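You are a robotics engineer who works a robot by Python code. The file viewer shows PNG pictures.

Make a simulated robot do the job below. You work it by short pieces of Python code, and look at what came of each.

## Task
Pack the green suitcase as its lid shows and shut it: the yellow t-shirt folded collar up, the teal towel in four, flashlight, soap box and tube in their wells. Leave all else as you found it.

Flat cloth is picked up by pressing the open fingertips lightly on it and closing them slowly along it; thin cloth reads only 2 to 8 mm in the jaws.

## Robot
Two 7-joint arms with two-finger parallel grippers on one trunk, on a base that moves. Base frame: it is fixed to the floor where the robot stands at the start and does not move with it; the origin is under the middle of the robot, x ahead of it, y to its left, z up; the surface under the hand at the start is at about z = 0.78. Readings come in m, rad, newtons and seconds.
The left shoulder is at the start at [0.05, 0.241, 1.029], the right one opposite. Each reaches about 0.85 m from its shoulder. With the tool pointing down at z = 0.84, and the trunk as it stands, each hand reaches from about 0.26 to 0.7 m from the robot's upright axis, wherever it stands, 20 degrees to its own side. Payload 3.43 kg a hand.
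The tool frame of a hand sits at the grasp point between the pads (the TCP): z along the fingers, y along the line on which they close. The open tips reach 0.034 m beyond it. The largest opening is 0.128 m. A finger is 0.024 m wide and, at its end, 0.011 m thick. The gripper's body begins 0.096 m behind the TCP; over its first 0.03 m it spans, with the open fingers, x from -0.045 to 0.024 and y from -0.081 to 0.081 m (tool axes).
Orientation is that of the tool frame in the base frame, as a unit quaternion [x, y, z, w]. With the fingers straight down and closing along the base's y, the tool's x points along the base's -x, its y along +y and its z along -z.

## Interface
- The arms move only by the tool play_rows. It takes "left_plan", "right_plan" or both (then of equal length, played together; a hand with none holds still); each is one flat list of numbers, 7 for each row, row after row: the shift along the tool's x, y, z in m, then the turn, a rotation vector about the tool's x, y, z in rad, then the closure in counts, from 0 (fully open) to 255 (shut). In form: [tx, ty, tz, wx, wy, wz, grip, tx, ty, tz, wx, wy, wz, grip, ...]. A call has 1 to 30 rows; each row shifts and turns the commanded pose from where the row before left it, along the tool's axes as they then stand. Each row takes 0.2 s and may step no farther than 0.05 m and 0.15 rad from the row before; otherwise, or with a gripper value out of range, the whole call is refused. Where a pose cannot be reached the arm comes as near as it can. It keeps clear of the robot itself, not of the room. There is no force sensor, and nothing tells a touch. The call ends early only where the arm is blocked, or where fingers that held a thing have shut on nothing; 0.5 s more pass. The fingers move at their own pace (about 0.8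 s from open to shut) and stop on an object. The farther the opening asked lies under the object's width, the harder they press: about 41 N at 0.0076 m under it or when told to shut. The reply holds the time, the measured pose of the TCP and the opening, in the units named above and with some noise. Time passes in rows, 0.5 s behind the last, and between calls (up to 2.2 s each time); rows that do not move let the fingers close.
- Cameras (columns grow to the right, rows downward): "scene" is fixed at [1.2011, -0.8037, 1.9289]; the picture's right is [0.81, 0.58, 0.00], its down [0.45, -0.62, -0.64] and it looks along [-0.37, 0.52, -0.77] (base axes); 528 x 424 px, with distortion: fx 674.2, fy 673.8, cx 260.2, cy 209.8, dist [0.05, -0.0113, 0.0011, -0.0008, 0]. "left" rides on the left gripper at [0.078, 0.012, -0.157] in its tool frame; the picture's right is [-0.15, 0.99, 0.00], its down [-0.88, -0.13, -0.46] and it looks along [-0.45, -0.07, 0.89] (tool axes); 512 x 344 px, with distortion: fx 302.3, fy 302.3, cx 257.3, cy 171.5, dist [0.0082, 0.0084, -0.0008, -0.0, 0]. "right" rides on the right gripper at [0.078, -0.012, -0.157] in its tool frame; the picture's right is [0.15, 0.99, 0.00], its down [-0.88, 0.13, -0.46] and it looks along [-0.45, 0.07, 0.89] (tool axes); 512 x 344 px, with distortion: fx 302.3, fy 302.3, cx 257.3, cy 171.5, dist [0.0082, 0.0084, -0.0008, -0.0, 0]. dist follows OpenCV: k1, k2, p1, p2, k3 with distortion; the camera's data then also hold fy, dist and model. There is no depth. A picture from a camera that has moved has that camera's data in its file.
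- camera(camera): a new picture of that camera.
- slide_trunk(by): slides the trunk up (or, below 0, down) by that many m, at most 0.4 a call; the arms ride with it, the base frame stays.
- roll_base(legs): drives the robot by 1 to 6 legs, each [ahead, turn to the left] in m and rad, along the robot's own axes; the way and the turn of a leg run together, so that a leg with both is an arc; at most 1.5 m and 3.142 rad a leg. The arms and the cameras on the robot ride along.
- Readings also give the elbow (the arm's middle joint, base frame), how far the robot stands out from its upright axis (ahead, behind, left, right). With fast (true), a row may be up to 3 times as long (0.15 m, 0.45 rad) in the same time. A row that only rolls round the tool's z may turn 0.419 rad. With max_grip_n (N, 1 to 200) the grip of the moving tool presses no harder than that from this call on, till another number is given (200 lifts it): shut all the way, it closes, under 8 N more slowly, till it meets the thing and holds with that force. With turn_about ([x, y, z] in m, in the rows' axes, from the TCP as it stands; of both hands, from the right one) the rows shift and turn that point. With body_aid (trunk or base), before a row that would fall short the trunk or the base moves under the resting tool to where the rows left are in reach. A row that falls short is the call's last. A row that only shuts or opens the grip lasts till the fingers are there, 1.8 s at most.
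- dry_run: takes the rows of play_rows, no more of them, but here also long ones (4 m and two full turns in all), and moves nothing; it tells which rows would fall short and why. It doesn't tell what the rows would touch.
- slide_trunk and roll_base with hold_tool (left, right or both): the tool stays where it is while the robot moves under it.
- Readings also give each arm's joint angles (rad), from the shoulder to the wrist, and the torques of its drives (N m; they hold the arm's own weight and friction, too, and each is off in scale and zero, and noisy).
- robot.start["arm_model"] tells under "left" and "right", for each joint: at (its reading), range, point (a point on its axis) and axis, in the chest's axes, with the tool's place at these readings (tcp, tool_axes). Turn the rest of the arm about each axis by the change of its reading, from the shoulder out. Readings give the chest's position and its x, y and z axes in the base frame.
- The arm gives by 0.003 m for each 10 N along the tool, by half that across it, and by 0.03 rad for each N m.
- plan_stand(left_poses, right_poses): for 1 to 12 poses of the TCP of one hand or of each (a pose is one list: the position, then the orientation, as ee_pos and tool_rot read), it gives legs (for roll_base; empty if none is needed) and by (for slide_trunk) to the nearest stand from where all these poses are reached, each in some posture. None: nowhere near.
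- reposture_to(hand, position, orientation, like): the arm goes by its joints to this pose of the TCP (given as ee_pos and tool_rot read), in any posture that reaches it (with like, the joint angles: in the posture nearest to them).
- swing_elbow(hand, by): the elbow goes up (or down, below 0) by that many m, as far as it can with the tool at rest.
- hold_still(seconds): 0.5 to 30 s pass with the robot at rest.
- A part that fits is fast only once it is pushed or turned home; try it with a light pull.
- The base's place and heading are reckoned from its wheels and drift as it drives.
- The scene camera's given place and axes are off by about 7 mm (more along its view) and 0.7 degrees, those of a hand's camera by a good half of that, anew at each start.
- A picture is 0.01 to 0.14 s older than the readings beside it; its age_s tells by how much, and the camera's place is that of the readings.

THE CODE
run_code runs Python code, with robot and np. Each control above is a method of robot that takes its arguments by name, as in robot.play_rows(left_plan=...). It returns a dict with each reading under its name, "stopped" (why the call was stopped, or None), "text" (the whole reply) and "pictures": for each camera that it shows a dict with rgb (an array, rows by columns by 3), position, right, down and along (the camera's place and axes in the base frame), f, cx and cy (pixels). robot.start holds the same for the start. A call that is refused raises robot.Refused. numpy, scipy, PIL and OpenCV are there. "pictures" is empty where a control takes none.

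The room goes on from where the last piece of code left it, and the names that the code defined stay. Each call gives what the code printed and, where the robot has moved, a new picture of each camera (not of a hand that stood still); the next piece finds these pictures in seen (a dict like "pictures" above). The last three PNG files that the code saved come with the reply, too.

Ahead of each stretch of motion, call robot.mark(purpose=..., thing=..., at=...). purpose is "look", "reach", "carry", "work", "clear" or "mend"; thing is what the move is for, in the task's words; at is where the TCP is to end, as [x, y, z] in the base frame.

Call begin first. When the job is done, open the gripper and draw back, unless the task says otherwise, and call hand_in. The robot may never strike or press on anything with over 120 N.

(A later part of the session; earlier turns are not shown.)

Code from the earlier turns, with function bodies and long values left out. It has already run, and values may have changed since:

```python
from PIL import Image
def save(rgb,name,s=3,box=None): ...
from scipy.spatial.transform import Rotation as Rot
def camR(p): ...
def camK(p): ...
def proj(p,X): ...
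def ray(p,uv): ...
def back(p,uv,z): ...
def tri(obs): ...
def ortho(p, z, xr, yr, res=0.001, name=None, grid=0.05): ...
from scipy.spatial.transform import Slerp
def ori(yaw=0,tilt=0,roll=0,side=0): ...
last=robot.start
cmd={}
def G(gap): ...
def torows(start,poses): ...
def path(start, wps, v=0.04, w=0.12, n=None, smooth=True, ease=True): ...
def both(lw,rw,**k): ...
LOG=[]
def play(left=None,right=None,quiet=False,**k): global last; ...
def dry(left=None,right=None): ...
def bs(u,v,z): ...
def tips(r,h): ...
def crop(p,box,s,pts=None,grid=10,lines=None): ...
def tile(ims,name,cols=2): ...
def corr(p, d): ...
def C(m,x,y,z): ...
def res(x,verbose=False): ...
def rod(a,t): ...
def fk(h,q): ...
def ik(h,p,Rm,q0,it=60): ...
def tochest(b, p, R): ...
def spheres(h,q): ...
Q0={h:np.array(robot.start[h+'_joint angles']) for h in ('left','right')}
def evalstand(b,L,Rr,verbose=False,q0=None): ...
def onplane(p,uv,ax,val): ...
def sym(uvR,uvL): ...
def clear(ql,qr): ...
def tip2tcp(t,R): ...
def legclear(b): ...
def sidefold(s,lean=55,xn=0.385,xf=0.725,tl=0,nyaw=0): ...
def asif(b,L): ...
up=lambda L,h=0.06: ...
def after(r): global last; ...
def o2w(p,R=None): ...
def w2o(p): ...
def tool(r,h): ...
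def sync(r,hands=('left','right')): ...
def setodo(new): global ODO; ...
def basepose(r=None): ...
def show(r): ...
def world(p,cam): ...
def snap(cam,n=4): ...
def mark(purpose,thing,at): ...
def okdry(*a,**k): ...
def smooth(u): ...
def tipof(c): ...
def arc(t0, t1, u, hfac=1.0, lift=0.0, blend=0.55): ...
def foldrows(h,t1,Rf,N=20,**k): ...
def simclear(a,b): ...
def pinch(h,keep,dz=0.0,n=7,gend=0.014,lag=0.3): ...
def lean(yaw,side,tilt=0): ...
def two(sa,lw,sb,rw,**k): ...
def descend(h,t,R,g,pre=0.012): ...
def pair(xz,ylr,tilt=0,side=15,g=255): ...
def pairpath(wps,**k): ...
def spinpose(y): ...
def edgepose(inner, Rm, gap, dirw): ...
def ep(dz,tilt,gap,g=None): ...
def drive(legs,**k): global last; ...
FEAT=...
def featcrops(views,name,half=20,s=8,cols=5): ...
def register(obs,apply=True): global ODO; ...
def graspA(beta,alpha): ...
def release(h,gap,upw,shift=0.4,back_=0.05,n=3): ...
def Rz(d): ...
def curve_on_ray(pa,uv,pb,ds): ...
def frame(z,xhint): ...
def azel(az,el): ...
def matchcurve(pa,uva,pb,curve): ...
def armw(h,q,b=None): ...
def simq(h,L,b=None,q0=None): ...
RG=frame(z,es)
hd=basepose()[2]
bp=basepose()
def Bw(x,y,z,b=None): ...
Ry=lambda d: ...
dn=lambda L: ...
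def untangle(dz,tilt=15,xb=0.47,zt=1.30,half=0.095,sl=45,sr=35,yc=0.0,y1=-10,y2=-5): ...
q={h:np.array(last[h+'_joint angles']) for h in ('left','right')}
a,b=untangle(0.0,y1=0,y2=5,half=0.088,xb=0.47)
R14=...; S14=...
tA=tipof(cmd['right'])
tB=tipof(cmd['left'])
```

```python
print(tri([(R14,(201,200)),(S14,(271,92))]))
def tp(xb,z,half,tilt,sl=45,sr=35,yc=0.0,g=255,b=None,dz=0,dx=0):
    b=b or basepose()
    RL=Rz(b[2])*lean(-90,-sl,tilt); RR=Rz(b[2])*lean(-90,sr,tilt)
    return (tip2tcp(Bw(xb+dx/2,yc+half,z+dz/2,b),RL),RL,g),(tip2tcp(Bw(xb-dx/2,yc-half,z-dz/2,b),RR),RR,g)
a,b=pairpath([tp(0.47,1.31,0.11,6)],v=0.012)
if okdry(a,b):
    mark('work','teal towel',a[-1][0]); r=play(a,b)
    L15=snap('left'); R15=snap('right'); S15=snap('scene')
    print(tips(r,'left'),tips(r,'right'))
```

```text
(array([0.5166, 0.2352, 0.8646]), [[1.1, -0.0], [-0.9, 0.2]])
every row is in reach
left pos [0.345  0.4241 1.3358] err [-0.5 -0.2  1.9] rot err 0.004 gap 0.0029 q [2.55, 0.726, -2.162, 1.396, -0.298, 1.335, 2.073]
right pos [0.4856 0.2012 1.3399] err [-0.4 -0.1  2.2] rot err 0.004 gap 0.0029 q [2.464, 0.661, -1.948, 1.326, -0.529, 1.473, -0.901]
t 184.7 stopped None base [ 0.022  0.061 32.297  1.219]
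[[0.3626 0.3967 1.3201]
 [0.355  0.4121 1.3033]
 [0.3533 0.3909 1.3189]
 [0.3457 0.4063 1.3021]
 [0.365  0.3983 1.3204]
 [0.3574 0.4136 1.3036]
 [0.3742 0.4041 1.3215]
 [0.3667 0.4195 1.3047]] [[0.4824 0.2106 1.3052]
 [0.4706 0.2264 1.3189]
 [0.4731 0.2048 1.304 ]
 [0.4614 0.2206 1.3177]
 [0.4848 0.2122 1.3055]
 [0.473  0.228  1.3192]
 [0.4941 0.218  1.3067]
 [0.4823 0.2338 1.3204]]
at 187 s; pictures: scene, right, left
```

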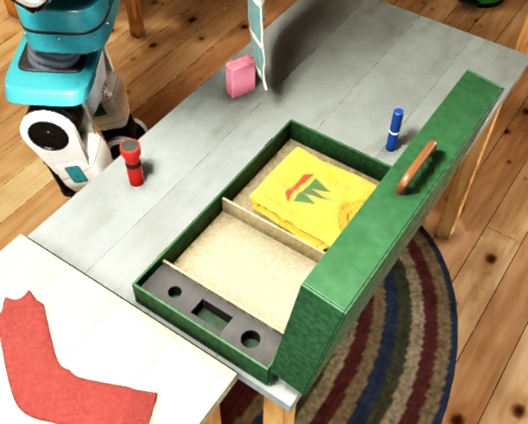

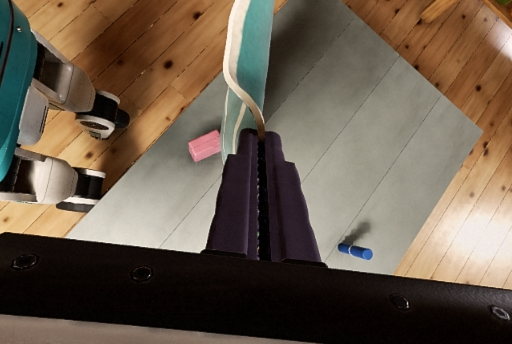

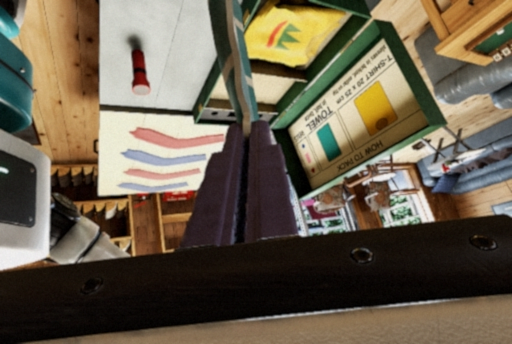

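```python
prev=None
for r_ in LOG:
    k=r_.get('robot x, y, heading')
    if k is not None and (prev is None or np.linalg.norm(np.array(k)-prev)>0.02):
        print(r_.get('time'),np.round(k,3),np.degrees(k[2]).round(1),r_.get('stands out')); prev=np.array(k)
print(robot.start.get('stands out'))
soapc=np.array([(0.396,0.241,0.877),(0.368,0.253,0.877),(0.395,0.315,0.877),(0.423,0.301,0.877)])
tile([crop(S15,(200,30,300,130),6,pts=soapc,grid=0),crop(R15,(170,100,270,200),6,pts=soapc,grid=0),crop(L15,(270,50,450,200),4,grid=0)],'a.png',cols=3)
print(FEAT)
```

```text
2.5 [0.002 0.002 0.   ] 0.0 [0.56, 0.28, 0.43, 0.53]
14.4 [0.061 0.537 0.011] 0.6 [0.56, 0.28, 0.43, 0.53]
109.9 [ 0.108  0.082 -0.018] -1.0 [0.49, 0.28, 0.44, 0.43]
129.1 [0.02  0.071 0.59 ] 33.8 [0.6, 0.28, 0.4, 0.43]
[0.47, 0.28, 0.43, 0.56]
{'BLtop': array([0.9107, 0.21  , 0.8441]), 'BLfloor': array([0.906 , 0.2052, 0.7861]), 'd1back': array([ 0.9094, -0.0688,  0.8291]), 'd2back': array([ 0.9119, -0.2692,  0.8291]), 'ftop': array([ 0.3872, -0.1125,  0.8943]), 'towA': array([0.4695, 0.1439, 0.8317]), 'FLtop': array([0.5962, 0.206 , 0.8441]), 'FRtop': array([ 0.6033, -0.3579,  0.8441]), 'BRtop': array([ 0.9178, -0.354 ,  0.8441]), 'd1front': array([ 0.6045, -0.0726,  0.8291]), 'd2front': array([ 0.607 , -0.273 ,  0.8291]), 'FLfloor': array([0.6011, 0.2013, 0.7861]), 'FLbot': array([0.5962, 0.206 , 0.7809]), 'FRbot': array([ 0.6033, -0.3579,  0.7809]), 'towB': array([0.3416, 0.1908, 0.7876]), 'fold1': array([0.3922, 0.1388, 0.8345]), 'fold2': array([0.3351, 0.105 , 0.7968]), 'stripe': array([0.4807, 0.0475, 0.8573])}
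at 187 s; pictures: none, as the robot has not moved
```

```python
tile([crop(S15,(200,30,300,130),6,pts=soapc,grid=0),crop(R15,(170,100,270,200),6,pts=soapc,grid=0),crop(L15,(270,50,450,200),4,grid=0)],'d.png',cols=3)
print('ok')
```

```text
ok
at 187 s; pictures: none, as the robot has not moved
```

```python
import os,time
print(os.getcwd(), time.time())
for f in os.listdir('.'):
    if f.endswith('.png'): print(f,os.path.getmtime(f),os.path.getsize(f))
print(tile, crop)
```

```text
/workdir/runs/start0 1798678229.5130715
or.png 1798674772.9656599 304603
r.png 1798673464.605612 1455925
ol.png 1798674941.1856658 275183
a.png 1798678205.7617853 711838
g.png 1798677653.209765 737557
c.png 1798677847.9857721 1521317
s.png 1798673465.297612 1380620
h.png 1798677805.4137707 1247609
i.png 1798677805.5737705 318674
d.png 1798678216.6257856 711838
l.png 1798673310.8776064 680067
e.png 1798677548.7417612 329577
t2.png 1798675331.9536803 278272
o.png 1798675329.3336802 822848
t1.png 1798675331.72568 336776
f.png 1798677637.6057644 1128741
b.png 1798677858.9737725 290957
<function tile at 0x7fd1c98f4360> <function crop at 0x7fd1c98f4900>
at 187 s; pictures: none, as the robot has not moved
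```

```python
tile([crop(S15,(200,30,300,130),6,pts=soapc,grid=0),crop(R15,(170,100,270,200),6,pts=soapc,grid=0),crop(L15,(270,50,450,200),4,grid=0)],'e.png',cols=2)
```

```text
at 187 s; pictures: e.png
```

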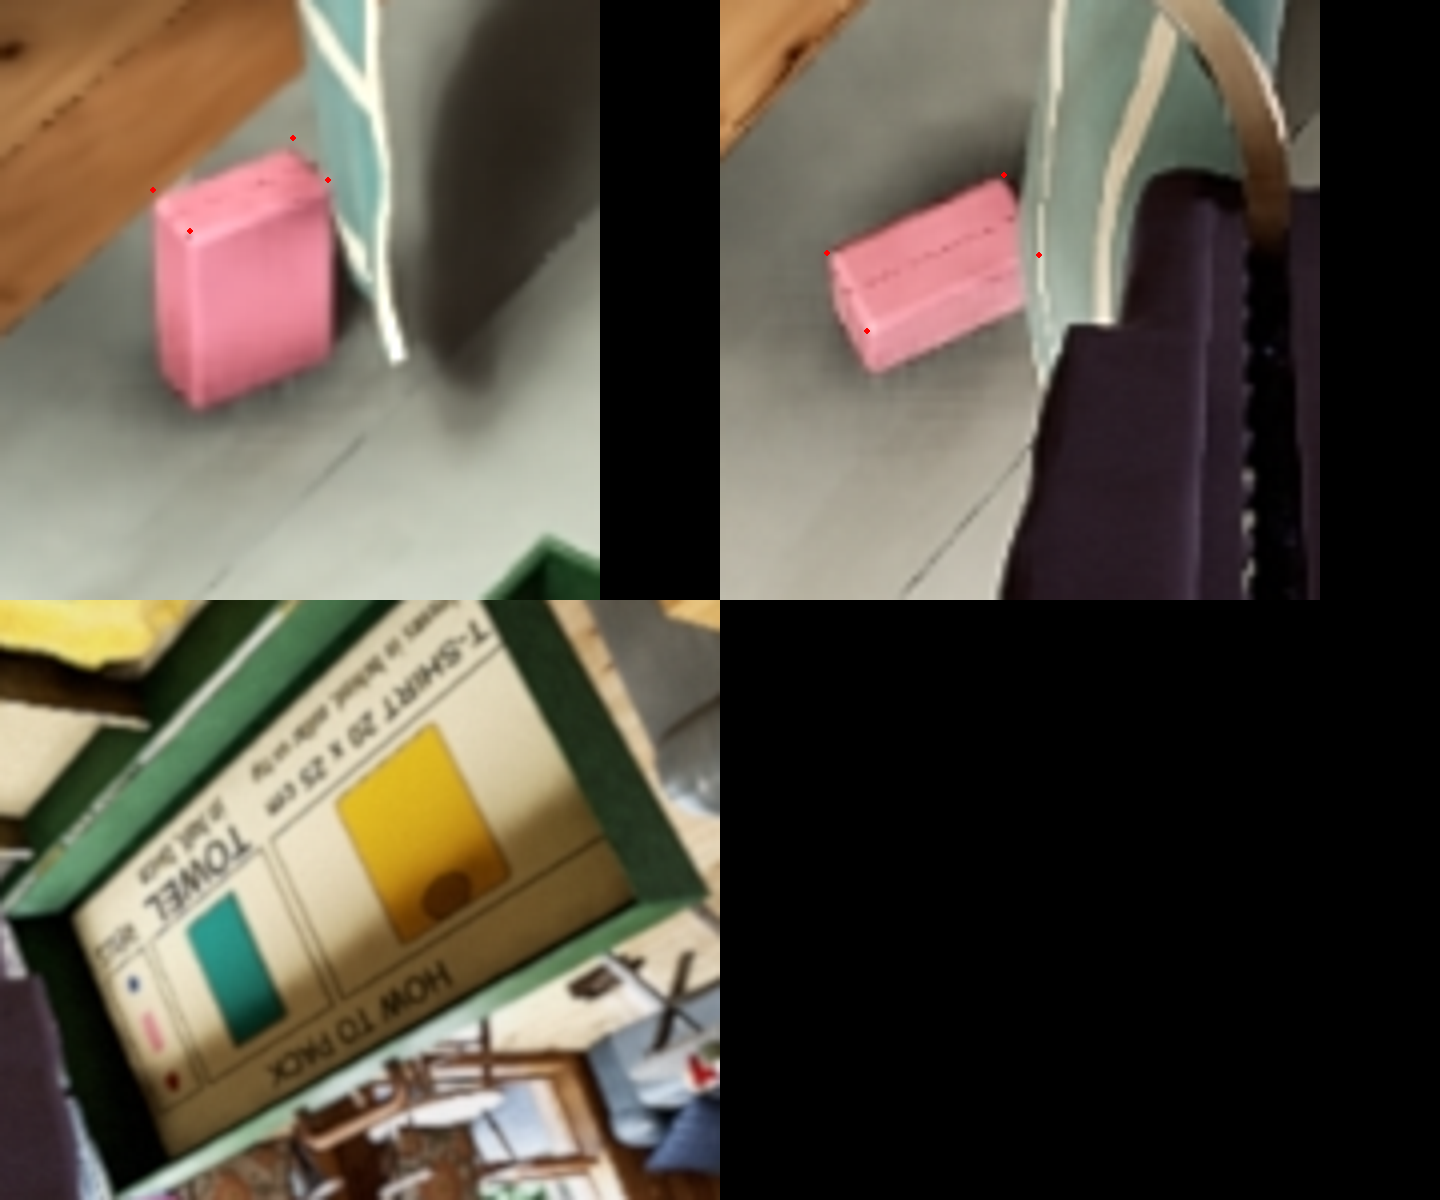

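```python
a,b=pairpath([tp(0.45,1.36,0.114,10)],v=0.02)
if okdry(a,b):
    mark('carry','teal towel',a[-1][0]); r=play(a,b)
    mark('carry','teal towel',[0.52,0.65,1.38])
    t1=np.radians(90-basepose()[2])
    r=drive([(-0.1*t1,t1),(0.475,0),(0.09*np.pi/2,-np.pi/2)])
    L16=snap('left'); R16=snap('right'); S16=snap('scene')
    print(cmd['left'][2],cmd['right'][2])
```

```text
every row is in reach
left pos [0.3254 0.4158 1.3853] err [ 0.2 -0.2  1.6] rot err 0.009 gap 0.0029 q [2.604, 0.744, -2.061, 1.365, -0.346, 1.403, 2.147]
right pos [0.4696 0.1858 1.389 ] err [-0.1 -0.2  1.6] rot err 0.006 gap 0.0029 q [2.566, 0.656, -1.936, 1.29, -0.508, 1.531, -0.887]
t 187.8 stopped None base [ 0.022  0.061 32.297  1.219]
left pos [0.5045 0.6728 1.385 ] err [0. 0. 0.] rot err 0.000 gap 0.0029 q [2.604, 0.745, -2.059, 1.368, -0.349, 1.401, 2.147]
right pos [0.4944 0.4016 1.3887] err [0. 0. 0.] rot err 0.000 gap 0.0029 q [2.567, 0.66, -1.932, 1.299, -0.517, 1.525, -0.883]
t 197.7 stopped None base [ 0.055  0.55  -2.195  1.22 ]
255.0 255.0
at 200 s; pictures: scene, right, left
```

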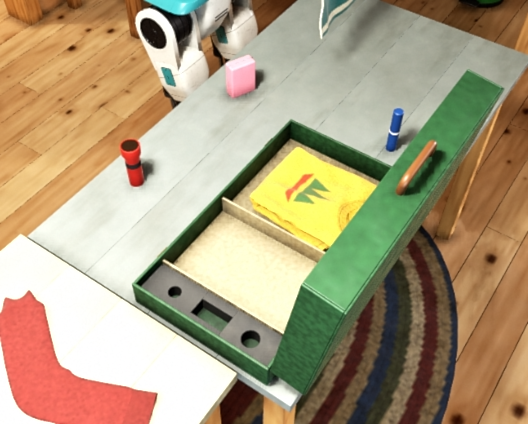

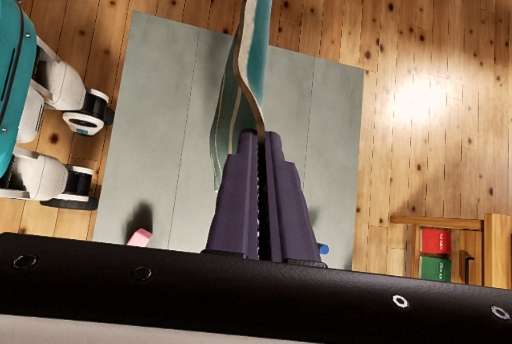

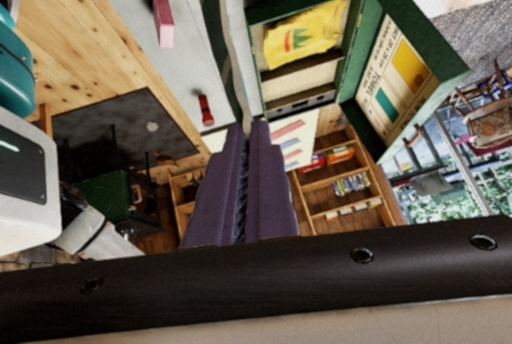

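```python
keys=['FLtop','FRtop','BRtop','d1front','d2front','ftop','d1back','d2back']
crop(L16,(140,0,380,140),6,pts=np.array([FEAT[k] for k in keys]+list(soapc)),grid=10).save('a.png')
for k in keys: print(k,proj(L16,FEAT[k]).round(1))
```

```text
FLtop [[255.6  20.8]]
FRtop [[274.6 120.1]]
BRtop [[344.7  97.2]]
d1front [[267.5  78.7]]
d2front [[272.9 107.2]]
ftop [[215.3 119.2]]
d1back [[352.9  50.1]]
d2back [[345.   83.5]]
at 200 s; pictures: a.png
```

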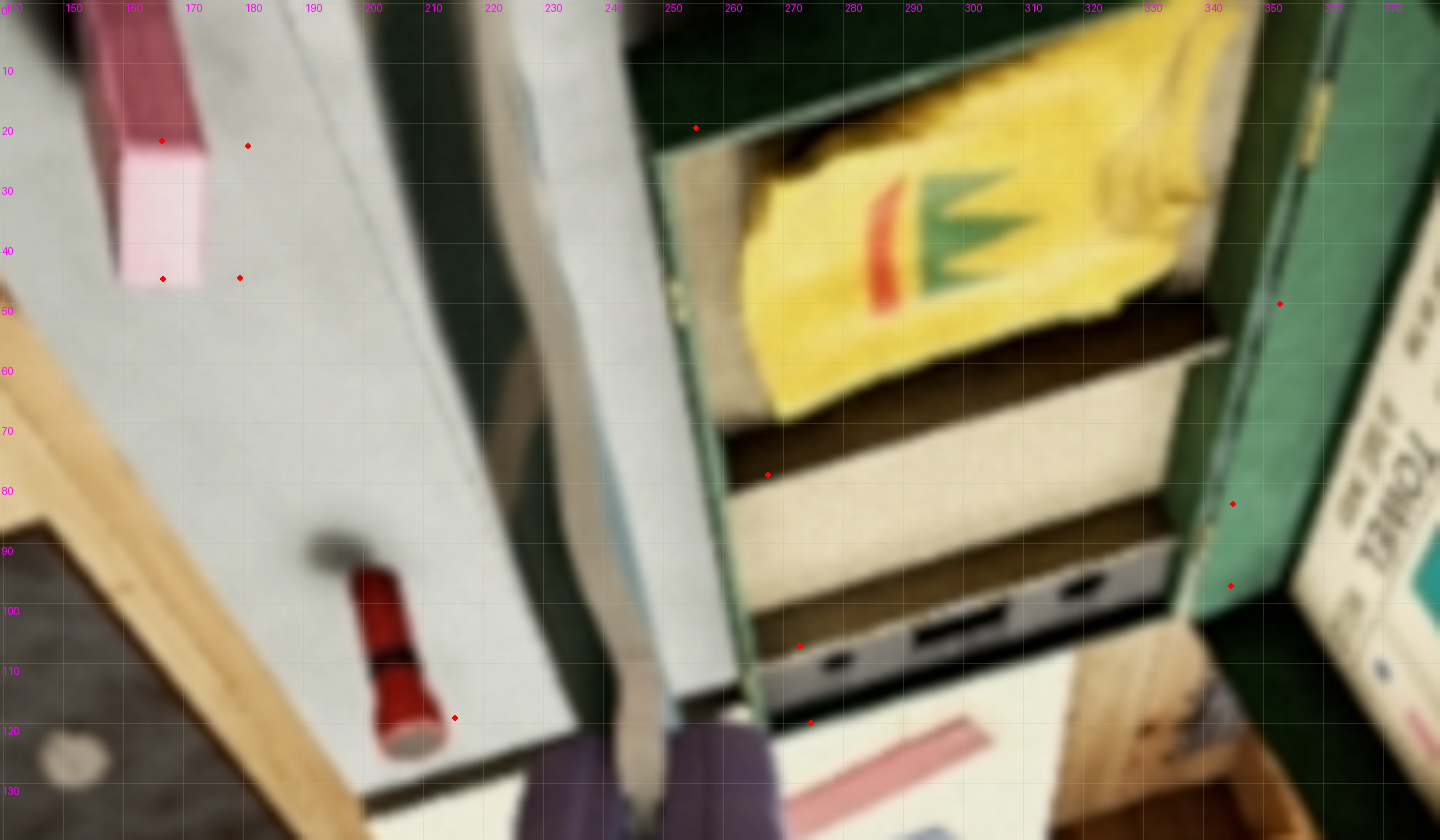

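```python
register([(L16,'FLtop',(248.5,25)),(L16,'FRtop',(266.5,123)),(L16,'BRtop',(337.5,102.3)),(L16,'ftop',(208.3,123)),(L16,'d1back',(343.5,56.7)),(L16,'d2back',(336,89)),(L16,'d1front',(260.5,82)),(L16,'d2front',(265.5,111))])
L16=world(L16['raw'],'left'); R16=world(R16['raw'],'right')
print(tipof(cmd['left']),tipof(cmd['right']))
tile([crop(R16,(170,0,310,210),4,grid=10),crop(S16,(290,0,390,60),7,grid=10)],'b.png')
print(back(R16,[(133,10),(364,69)],0.781))
```

```text
odo [ 0.0276 -0.0125  0.0019] res [ 0.3  0.9  0.4  0.5 -1.4 -0.4 -0.4 -1.   0.8 -0.6  0.5 -0.5 -0.3  0.7 -0.2 -0.2]
base [ 0.065  0.544 -0.576  1.22 ]
[0.5149 0.6554 1.3612] [0.5134 0.4275 1.3612]
[[0.2892 0.8532 0.781 ]
 [0.9553 0.8594 0.781 ]]
at 200 s; pictures: b.png
```

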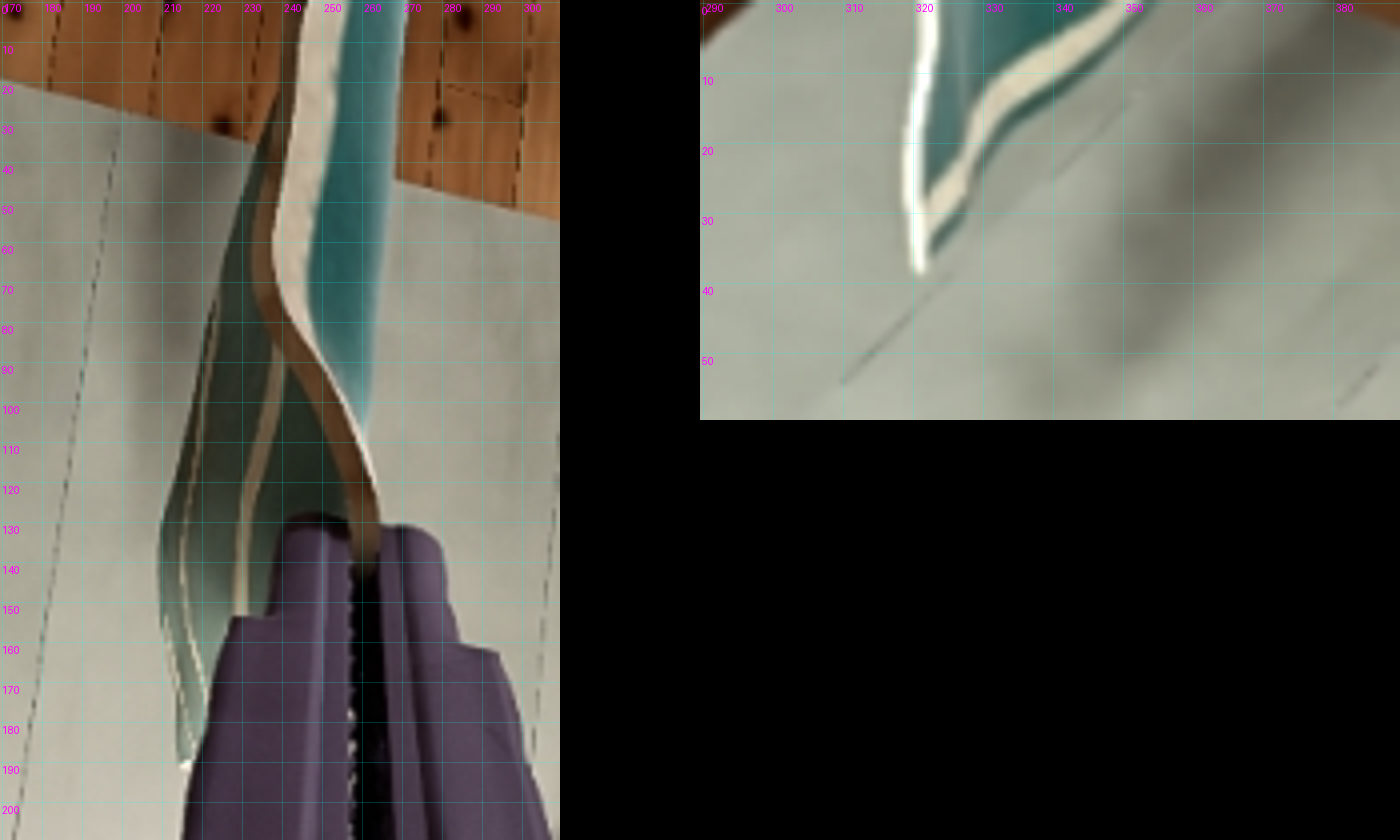

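```python
D,e=tri([(R16,(215.5,191)),(S16,(320.5,38))]); print(D,e)
print(back(R16,[(215.5,191),(211,160),(209.5,135),(216,100),(222,70),(230,42),(237,22)],D[2]).round(3))
print(back(S16,[(320.5,38),(327,28),(332,17),(345,8),(354,0)],D[2]).round(3))
crop(R16,(190,0,280,100),9,grid=10).save('b.png')
```

```text
[0.5398 0.4207 0.9203] [[-0.4, 0.2], [0.4, -0.0]]
[[0.541 0.421 0.92 ]
 [0.522 0.485 0.92 ]
 [0.512 0.537 0.92 ]
 [0.515 0.616 0.92 ]
 [0.518 0.686 0.92 ]
 [0.527 0.755 0.92 ]
 [0.537 0.806 0.92 ]]
[[0.539 0.42  0.92 ]
 [0.531 0.464 0.92 ]
 [0.517 0.511 0.92 ]
 [0.523 0.564 0.92 ]
 [0.524 0.609 0.92 ]]
at 200 s; pictures: b.png
```

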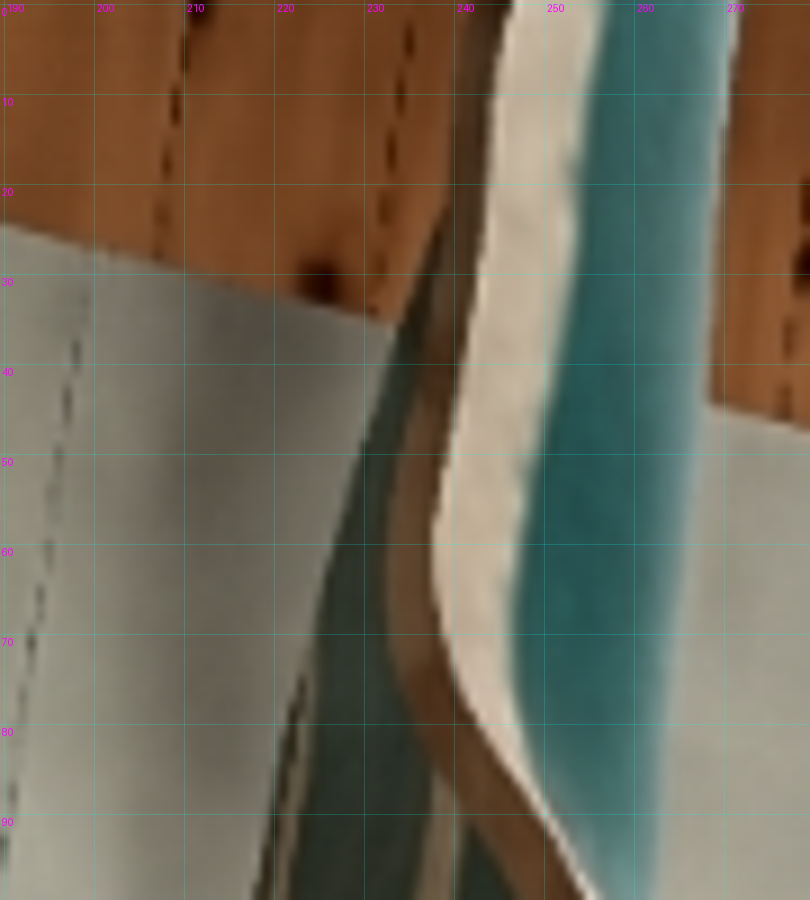

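```python
bp=basepose(); b0=(bp[0],bp[1],0.0,bp[3])
def tw(x,z,tilt,yc=0.575,half=0.114,sl=45,sr=35,g=255,dx=0,dz=0):
    RL=lean(-90,-sl,tilt); RR=lean(-90,sr,tilt)
    return (tip2tcp([x+dx/2,yc+half,z+dz/2],RL),RL,g),(tip2tcp([x-dx/2,yc-half,z-dz/2],RR),RR,g)
def pp(st,wps,**k): return two(st[0],[w[0] for w in wps],st[1],[w[1] for w in wps],**k)
q={h:np.array(last[h+'_joint angles']) for h in ('left','right')}
a1,b1=pairpath([tw(0.39,1.36,10)])
print(evalstand(bp,[x[:2] for x in a1],[x[:2] for x in b1],q0=q))
ql=simq('left',a1)[-1][0]; qr=simq('right',b1)[-1][0]; print(ql.round(2),qr.round(2))
bl=(bp[0],bp[1],bp[2],bp[3]-0.125)
W=[tw(0.46,1.19,8),tw(0.56,1.10,8),tw(0.68,0.98,12),tw(0.58,0.95,20,sl=40,sr=30),tw(0.49,0.88,30,sl=35,sr=25),tw(0.44,0.81,35,sl=30,sr=20)]
a2,b2=pp(tw(0.39,1.235,10),W)
print(evalstand(bl,[x[:2] for x in a2[::2]],[x[:2] for x in b2[::2]],q0=dict(left=ql,right=qr),verbose=True))
```

```text
(np.float64(1.0782348425875447e-05), np.float64(0.20859500622306792), np.float64(0.11901199154392514), 1)
[ 2.89  1.06 -2.07  1.77 -0.37  1.43  2.38] [ 2.78  0.8  -1.88  1.71 -0.44  1.42 -0.6 ]
[ 2.85  1.04 -2.08  1.75 -0.38  1.42  2.34] [ 2.74  0.79 -1.89  1.69 -0.46  1.4  -0.64] [0. 0.] 0.209 0.127
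[ 2.68  0.98 -2.13  1.67 -0.41  1.34  2.19] [ 2.59  0.74 -1.95  1.63 -0.52  1.34 -0.75] [0. 0.] 0.209 0.169
[ 2.51  0.93 -2.16  1.59 -0.44  1.25  2.04] [ 2.44  0.7  -2.    1.56 -0.58  1.25 -0.87] [0. 0.] 0.209 0.216
[ 2.32  0.84 -2.17  1.45 -0.43  1.18  1.87] [ 2.28  0.63 -2.03  1.44 -0.62  1.17 -1.  ] [0. 0.] 0.209 0.228
[ 2.09  0.72 -2.14  1.21 -0.4   1.14  1.68] [ 2.08  0.53 -2.03  1.22 -0.64  1.11 -1.17] [0. 0.] 0.209 0.23
[ 2.02  0.72 -2.15  1.22 -0.43  1.04  1.61] [ 2.03  0.54 -2.06  1.26 -0.69  0.99 -1.19] [0. 0.] 0.209 0.234
[ 2.27  0.96 -2.33  1.79 -0.66  0.74  1.8 ] [ 2.27  0.69 -2.25  1.82 -0.92  0.69 -0.89] [0. 0.] 0.206 0.219
[ 2.41  1.12 -2.51  2.17 -1.12  0.52  2.11] [ 2.48  0.65 -2.51  2.21 -1.44  0.38 -0.34] [0. 0.] 0.203 0.16
[ 2.27  1.31 -2.52  2.45 -1.93  0.52  2.66] [ 2.29  0.69 -2.44  2.46 -2.34  0.62  0.45] [0.    0.004] 0.2 0.098
[ 1.99  1.32 -2.5   2.46 -2.45  0.48  2.95] [ 2.05  0.55 -2.43  2.46 -2.64  0.83  0.7 ] [0.023 0.03 ] 0.194 0.074
(np.float64(0.029626462350170652), np.float64(0.19355657380798363), np.float64(0.07403569745194372), 1)
at 200 s; pictures: none, as the robot has not moved
```

```python
print(Q0)
def fold2eval(yc,x0,dirn,near,yawN,yawF,tN,tF,chest=1.095,side_end=25,verbose=False,xo=(0.03,0.195)):
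    far='left' if near=='right' else 'right'; P={near:[],far:[]}
    for u in np.linspace(0,1,7):
        y=yc-dirn*0.118*np.cos(np.pi*u); z=0.783+0.10*np.sin(np.pi*u)+0.02*u
        sd=-dirn*side_end*u
        for h,x,yw,t in ((near,x0+xo[0],yawN,tN),(far,x0+xo[1],yawF,tF)):
            R=lean(yw,sd,t); P[h].append((tip2tcp([x,y,z],R),R))
    q0={}
    for h in ('left','right'):
        best=None
        for j7 in (-2.5,-1,1,2.5):
            qq=np.array(Q0[h],float); qq[6]=j7
            pc,Rc_=tochest((bp[0],bp[1],bp[2],chest),*P[h][0]); qq,e=ik(h,pc,Rc_.as_matrix(),qq,it=150)
            if best is None or e+1e-4*abs(qq[6])<best[0]: best=(e+1e-4*abs(qq[6]),qq)
        q0[h]=best[1]
    return np.round(evalstand((bp[0],bp[1],bp[2],chest),P['left'],P['right'],q0=q0,verbose=verbose),3),q0['left'][6].round(2),q0['right'][6].round(2)
for yc in (0.56,0.58):
  for dirn in (1,-1):
    for near in ('right','left'):
        for yN,yF,tN,tF in ((0,0,10,0),(0,180,10,0),(0,180,15,10),(180,180,20,0),(0,0,20,10)):
            e=fold2eval(yc,0.42,dirn,near,yN,yF,tN,tF)
            if e[0][0]<0.004: print(yc,dirn,near,yN,yF,tN,tF,e)
```

```text
{'left': array([ 2.096,  0.494, -1.662,  1.653, -1.094,  1.693, -1.974]), 'right': array([ 2.634,  1.004, -2.138,  2.018, -0.948,  1.695, -2.248])}
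at 200 s; pictures: none, as the robot has not moved
```

```python
res=[]
for x0 in (0.40,0.44):
 for yc in (0.555,):
  for dirn in (1,-1):
    for near in ('right','left'):
        for yN,yF,tN,tF in ((0,0,15,15),(0,180,15,15),(0,0,0,25),(0,180,20,25),(0,0,25,25)):
            e=fold2eval(yc,x0,dirn,near,yN,yF,tN,tF,chest=1.06); res.append((e[0][0],x0,yc,dirn,near,yN,yF,tN,tF,e))
for r_ in sorted(res,key=lambda t:t[0])[:20]: print(r_[1:])
for ch in (1.095,1.15,1.2):
  for x0 in (0.40,0.44):
    W=[tw(x0+0.04,1.19,8),tw(x0+0.14,1.10,8),tw(x0+0.25,0.98,15),tw(x0+0.16,0.95,20,sl=40,sr=30),tw(x0+0.07,0.88,28,sl=35,sr=25),tw(x0+0.02,0.81,32,sl=30,sr=20)]
    a2,b2=pp(tw(0.39,1.235,10),W)
    print(ch,x0,np.round(evalstand((bp[0],bp[1],bp[2],ch),[x[:2] for x in a2],[x[:2] for x in b2],q0=dict(left=ql,right=qr)),3))
```

```text
(0.44, 0.555, -1, 'left', 0, 0, 15, 15, (array([ 0.026, -0.003,  0.107,  0.715]), np.float64(-1.54), np.float64(1.08)))
(0.44, 0.555, -1, 'left', 0, 180, 15, 15, (array([0.026, 0.024, 0.107, 0.715]), np.float64(-1.54), np.float64(1.08)))
(0.4, 0.555, -1, 'left', 0, 0, 0, 25, (array([ 0.027, -0.054,  0.116,  1.   ]), np.float64(-1.71), np.float64(1.51)))
(0.44, 0.555, -1, 'left', 0, 180, 20, 25, (array([0.027, 0.017, 0.093, 1.   ]), np.float64(-1.45), np.float64(1.36)))
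(0.4, 0.555, -1, 'left', 0, 0, 15, 15, (array([ 0.028, -0.003,  0.067,  0.994]), np.float64(-1.43), np.float64(-1.89)))
(0.4, 0.555, -1, 'left', 0, 180, 15, 15, (array([0.028, 0.033, 0.067, 0.994]), np.float64(-1.43), np.float64(1.26)))
(0.44, 0.555, -1, 'left', 0, 0, 25, 25, (array([ 0.028, -0.009,  0.079,  1.   ]), np.float64(-1.31), np.float64(1.35)))
(0.4, 0.555, -1, 'left', 0, 180, 20, 25, (array([0.03 , 0.026, 0.053, 1.   ]), np.float64(-1.29), np.float64(1.51)))
(0.44, 0.555, -1, 'left', 0, 0, 0, 25, (array([ 0.032, -0.054,  0.137,  1.   ]), np.float64(-1.85), np.float64(1.35)))
(0.4, 0.555, -1, 'left', 0, 0, 25, 25, (array([ 0.034, -0.017,  0.04 ,  1.   ]), np.float64(-1.19), np.float64(1.51)))
(0.44, 0.555, 1, 'right', 0, 0, 15, 15, (array([ 0.05 , -0.003,  0.102,  0.895]), np.float64(1.08), np.float64(-1.48)))
(0.44, 0.555, 1, 'right', 0, 180, 15, 15, (array([0.05 , 0.03 , 0.102, 0.896]), np.float64(1.15), np.float64(-1.48)))
(0.44, 0.555, 1, 'right', 0, 180, 20, 25, (array([0.05 , 0.025, 0.095, 1.   ]), np.float64(1.41), np.float64(-1.33)))
(0.4, 0.555, 1, 'right', 0, 0, 15, 15, (array([ 0.051, -0.003,  0.069,  1.   ]), np.float64(1.23), np.float64(-1.32)))
(0.4, 0.555, 1, 'right', 0, 180, 15, 15, (array([0.051, 0.043, 0.069, 1.   ]), np.float64(1.32), np.float64(-1.32)))
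(0.4, 0.555, 1, 'right', 0, 0, 0, 25, (array([ 0.051, -0.054,  0.096,  1.   ]), np.float64(1.52), np.float64(-1.78)))
(0.44, 0.555, 1, 'right', 0, 0, 25, 25, (array([ 0.051, -0.009,  0.081,  1.   ]), np.float64(-1.73), np.float64(-1.13)))
(0.4, 0.555, 1, 'right', 0, 180, 20, 25, (array([0.053, 0.03 , 0.055, 1.   ]), np.float64(1.57), np.float64(-1.18)))
(0.4, 0.555, 1, 'right', 0, 0, 25, 25, (array([ 0.056, -0.009,  0.042,  1.   ]), np.float64(1.52), np.float64(-0.98)))
(0.44, 0.555, 1, 'right', 0, 0, 0, 25, (array([ 0.056, -0.054,  0.117,  1.   ]), np.float64(-1.73), np.float64(-1.85)))
1.095 0.4 [0.038 0.191 0.075 1.   ]
1.095 0.44 [0.006 0.197 0.081 1.   ]
1.15 0.4 [0.016 0.195 0.05  1.   ]
1.15 0.44 [0.    0.198 0.075 1.   ]
1.2 0.4 [0.011 0.199 0.047 1.   ]
1.2 0.44 [0.    0.198 0.075 1.   ]
at 200 s; pictures: none, as the robot has not moved
```

```python
def seedq(h,b,pose):
    best=None
    for j7 in (-2.5,-1,1,2.5):
        qq=np.array(Q0['left'],float); qq[6]=j7
        pc,Rc_=tochest(b,*pose[:2]); qq,e=ik(h,pc,Rc_.as_matrix(),qq,it=150)
        if best is None or e+1e-4*abs(qq[6])<best[0]: best=(e+1e-4*abs(qq[6]),qq)
    return best[1]
for ch in (1.10,1.13,1.16):
    bb=(bp[0],bp[1],bp[2],ch)
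    for xc in (0.545,0.565):
        P=[pair((xc+0.12*np.cos(np.pi*u),0.783+0.1*np.sin(np.pi*u)+0.025*u),(0.575+0.09,0.575-0.09),tilt=30*u,side=18) for u in np.linspace(0,1,7)]
        q0={'left':seedq('left',bb,P[0][0]),'right':seedq('right',bb,P[0][1])}
        print('fold2',ch,xc,np.round(evalstand(bb,[p[0][:2] for p in P],[p[1][:2] for p in P],q0=q0),3),q0['left'][3].round(2),q0['right'][3].round(2))
    for x0 in (0.44,0.46):
        W=[tw(x0+0.04,1.19,8),tw(x0+0.14,1.10,10),tw(x0+0.25,0.98,18),tw(x0+0.16,0.95,22,sl=40,sr=30),tw(x0+0.07,0.88,28,sl=38,sr=28),tw(x0+0.02,0.805,32,sl=35,sr=25)]
        a2,b2=pp(tw(0.39,1.235,10),W)
        print('fold1',ch,x0,np.round(evalstand(bb,[x[:2] for x in a2],[x[:2] for x in b2],q0=dict(left=ql,right=qr)),3))
```

```text
fold2 1.1 0.545 [0.041 0.08  0.062 0.916] 1.02 0.92
fold2 1.1 0.565 [0.023 0.093 0.066 0.726] 0.85 0.73
fold1 1.1 0.44 [0.001 0.202 0.086 1.   ]
fold1 1.1 0.46 [0.    0.202 0.104 1.   ]
fold2 1.13 0.545 [0.03  0.09  0.051 0.881] 0.99 0.88
fold2 1.13 0.565 [0.014 0.094 0.063 0.681] 0.81 0.68
fold1 1.13 0.44 [0.    0.202 0.085 1.   ]
fold1 1.13 0.46 [0.    0.202 0.104 1.   ]
fold2 1.16 0.545 [0.016 0.094 0.043 0.83 ] 0.94 0.83
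fold2 1.16 0.565 [0.    0.095 0.063 0.613] 0.76 0.61
fold1 1.16 0.44 [0.    0.202 0.085 1.   ]
fold1 1.16 0.46 [0.    0.202 0.101 1.   ]
at 200 s; pictures: none, as the robot has not moved
```

```python
mark('work','teal towel',cmd['left'][0]-[0,0,0.06])
r=after(robot.slide_trunk(by=-0.06))
W=[tw(0.415,1.245,8,half=0.1155),tw(0.47,1.213,8,half=0.1155),tw(0.55,1.19,8,half=0.1155),tw(0.635,1.11,12,half=0.1155),tw(0.715,1.0,18,half=0.1155)]
a,b=pairpath(W,v=0.028)
print(len(a)); simclear(a,b)
if okdry(a,b):
    mark('work','teal towel',a[-1][0]); r=play(a,b)
    L17=snap('left'); R17=snap('right'); S17=snap('scene')
```

```text
left pos [0.5107 0.6791 1.3254] err [0. 0. 0.] rot err 0.000 gap 0.0029 q [2.606, 0.744, -2.063, 1.368, -0.347, 1.4, 2.145]
right pos [0.5077 0.4085 1.329 ] err [0. 0. 0.] rot err 0.000 gap 0.0029 q [2.569, 0.66, -1.934, 1.3, -0.515, 1.525, -0.883]
t 201.1 stopped None base [ 0.064  0.544 -0.576  1.16 ]
20
model: ik err 0.000, arms 0.209, chest 0.116, min elbow 1.00
every row is in reach
left pos [0.7076 0.7143 1.0221] err [ 0.1 -0.2 -0.8] rot err 0.007 gap 0.0029 q [1.784, 0.665, -1.923, 1.033, -0.552, 1.051, 1.524]
right pos [0.7065 0.44   1.0258] err [ 0.1  0.  -0.7] rot err 0.005 gap 0.0029 q [1.88, 0.508, -1.984, 1.133, -0.75, 0.932, -1.302]
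t 206.6 stopped None base [ 0.064  0.544 -0.576  1.158]
at 207 s; pictures: scene, right, left
```

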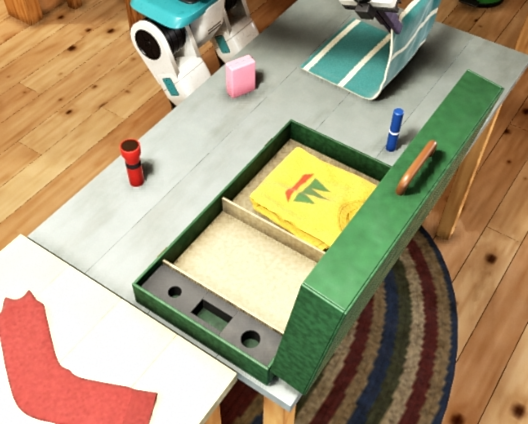

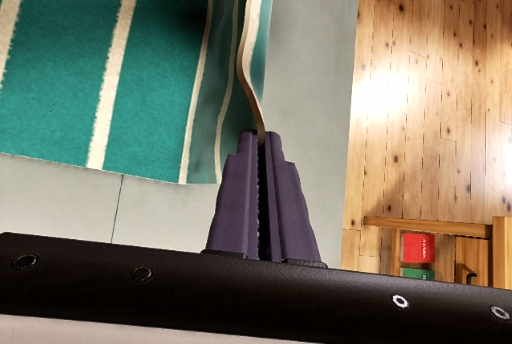

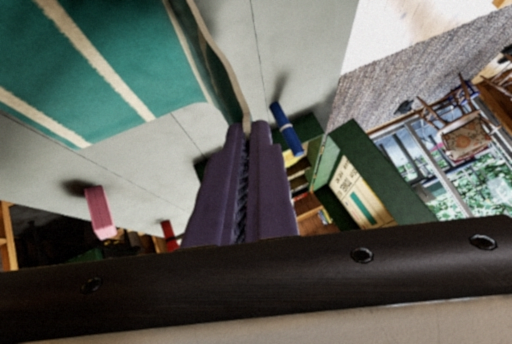

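```python
ims=[]
for nm,p in (('s',S17),('l',L17),('r',R17)):
    ortho(p,0.786,(0.38,0.80),(0.38,0.80),res=0.0006,name='o_%s.png'%nm); ims.append(Image.open('o_%s.png'%nm).copy())
tile(ims,'a.png',cols=2)
for f in ('o_s.png','o_l.png','o_r.png'): os.remove(f)
```

```text
at 207 s; pictures: a.png
```

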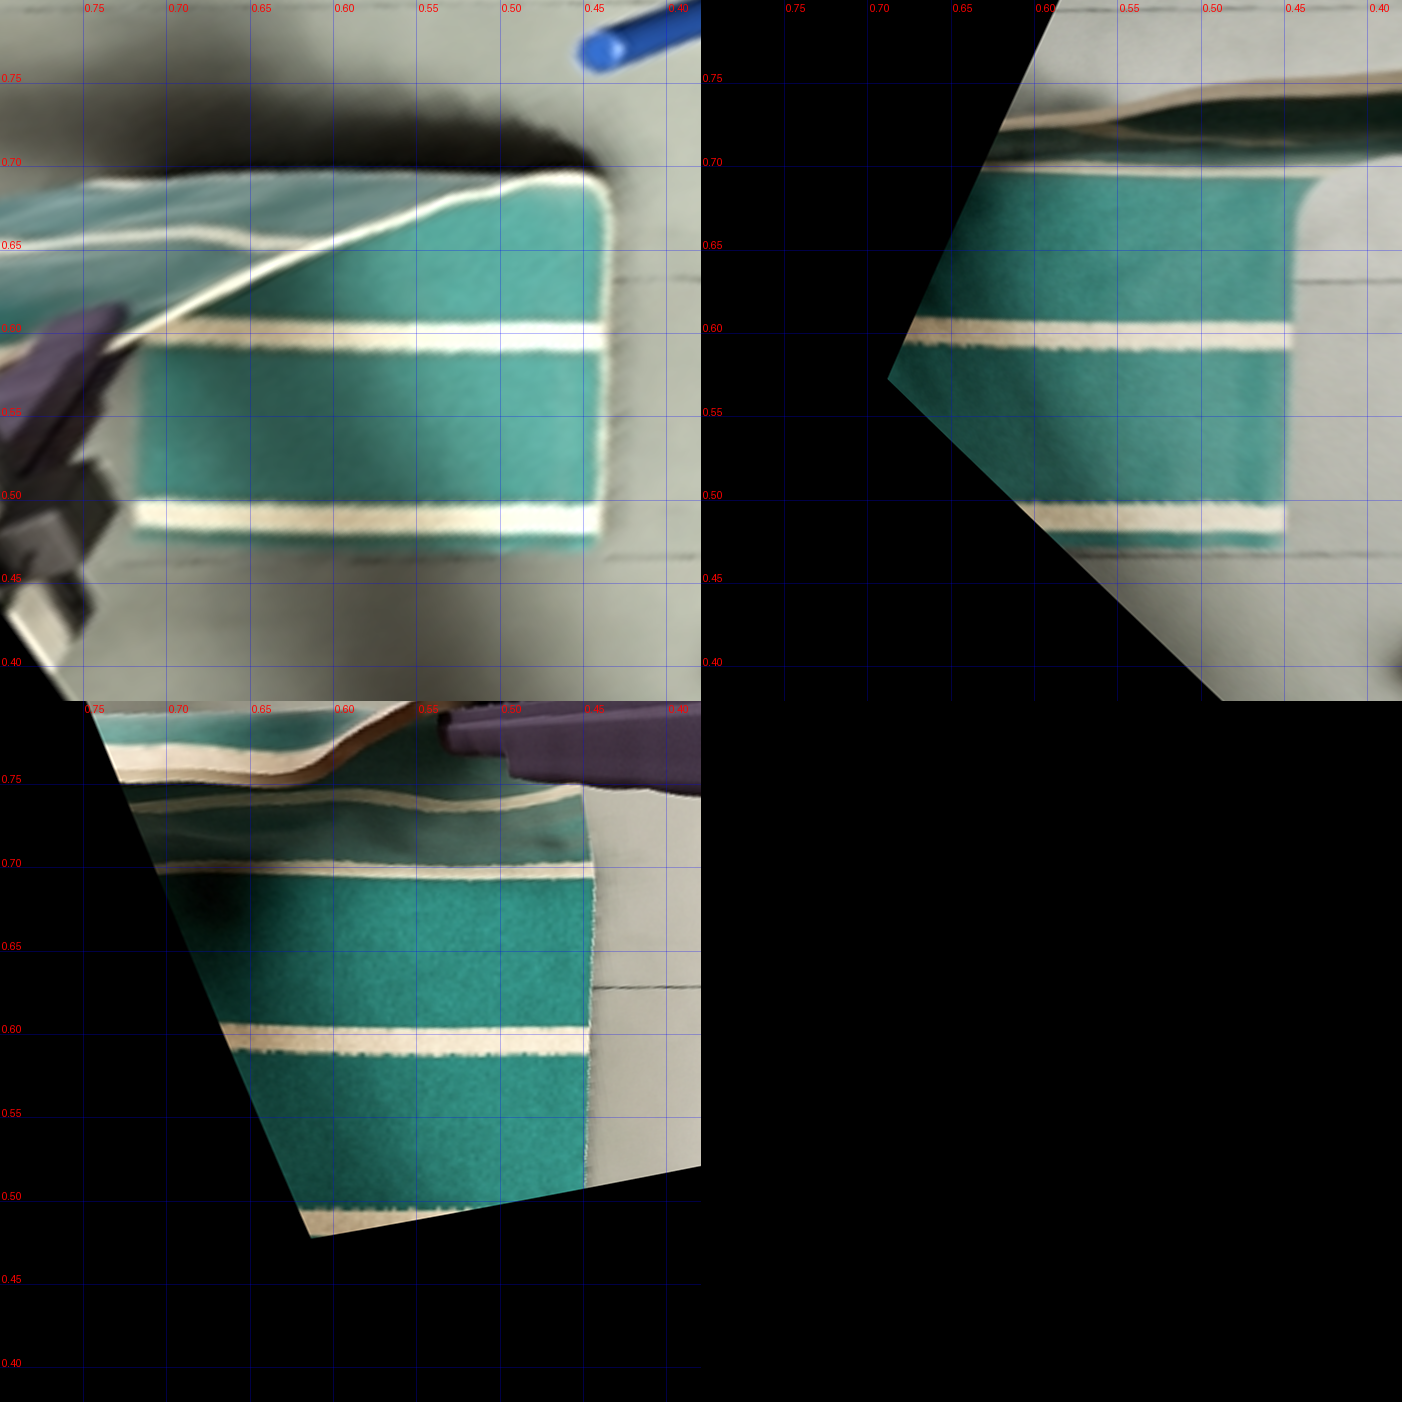

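```python
k=dict(half=0.1155,yc=0.586)
W=[tw(0.645,0.978,24,sl=44,sr=34,**k),tw(0.56,0.915,32,sl=42,sr=33,**k),tw(0.512,0.845,38,sl=39,sr=31,**k),tw(0.498,0.805,40,sl=37,sr=30,**k)]
a,b=pairpath(W,v=0.028)
print(len(a)); simclear(a,b)
for h,L in (('left',a),('right',b)):
    Q=simq(h,L); A_=armw(h,Q[-1][0]); print(h,Q[-1][0].round(2),(A_[:,2]-A_[:,3]).min(), (np.linalg.norm(A_[:,:3]-[0.41,0.305,0.86],axis=1)-A_[:,3]).min())
if okdry(a,b):
    mark('work','teal towel',a[-1][0]); r=play(a,b)
    L18=snap('left'); R18=snap('right'); S18=snap('scene')
    crop(S18,(280,0,460,120),6,grid=0).save('a.png')
```

```text
13
model: ik err 0.000, arms 0.207, chest 0.106, min elbow 1.00
left [ 1.21  1.31 -1.9   2.18 -2.69  0.22  2.89] 0.7947003270305673 0.3948071668851032
right [ 0.84  0.98 -1.47  2.27 -2.81  0.78 -0.18] 0.7959441627535798 0.04846059589185578
every row is in reach
left pos [0.4805 0.7218 0.8256] err [-0.  -0.2 -0.2] rot err 0.004 gap 0.0029 q [1.075, 1.312, -1.754, 2.178, -2.564, 0.243, 2.744]
right pos [0.4797 0.4533 0.8281] err [ 0.7 -0.2  0.5] rot err 0.007 gap 0.0029 q [0.969, 0.988, -1.614, 2.265, -2.857, 0.747, -0.075]
t 210.3 stopped None base [ 0.064  0.544 -0.576  1.159]
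at 210 s; pictures: scene, right, left, a.png
```

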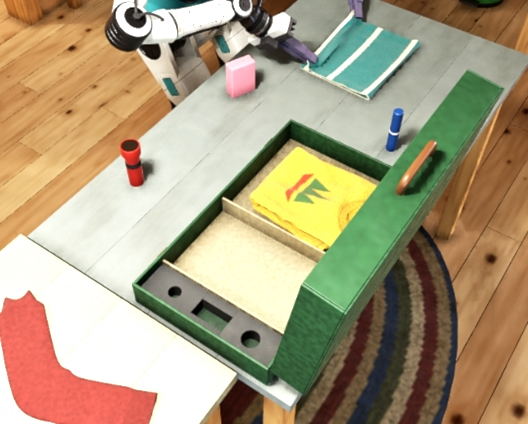

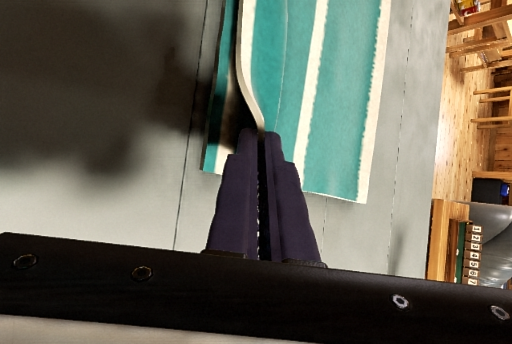

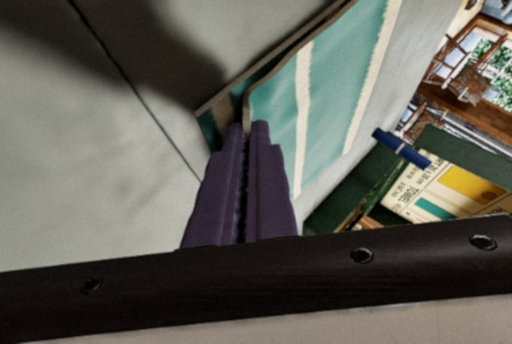

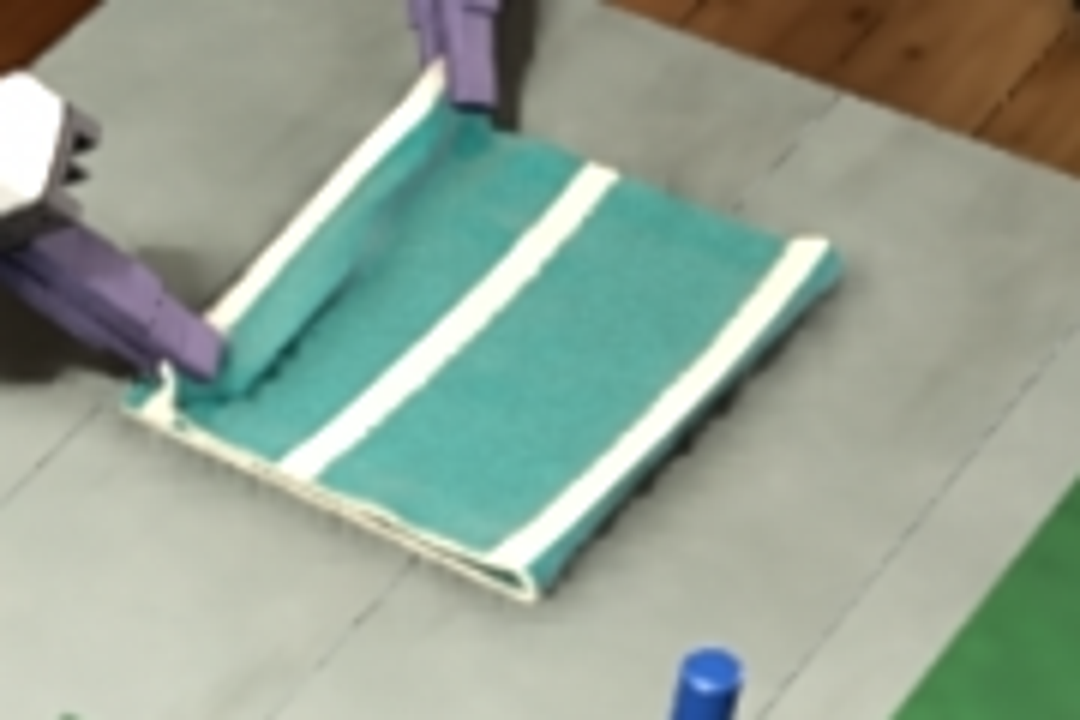

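```python
def orthos(views,z,xr,yr,res,name,cols=2):
    ims=[]
    for p in views:
        ortho(p,z,xr,yr,res=res,name='tmp_o.png'); ims.append(Image.open('tmp_o.png').copy())
    os.remove('tmp_o.png'); tile(ims,name,cols)
orthos([S18,R18],0.792,(0.42,0.78),(0.40,0.78),0.0005,'a.png')
```

```text
at 210 s; pictures: a.png
```

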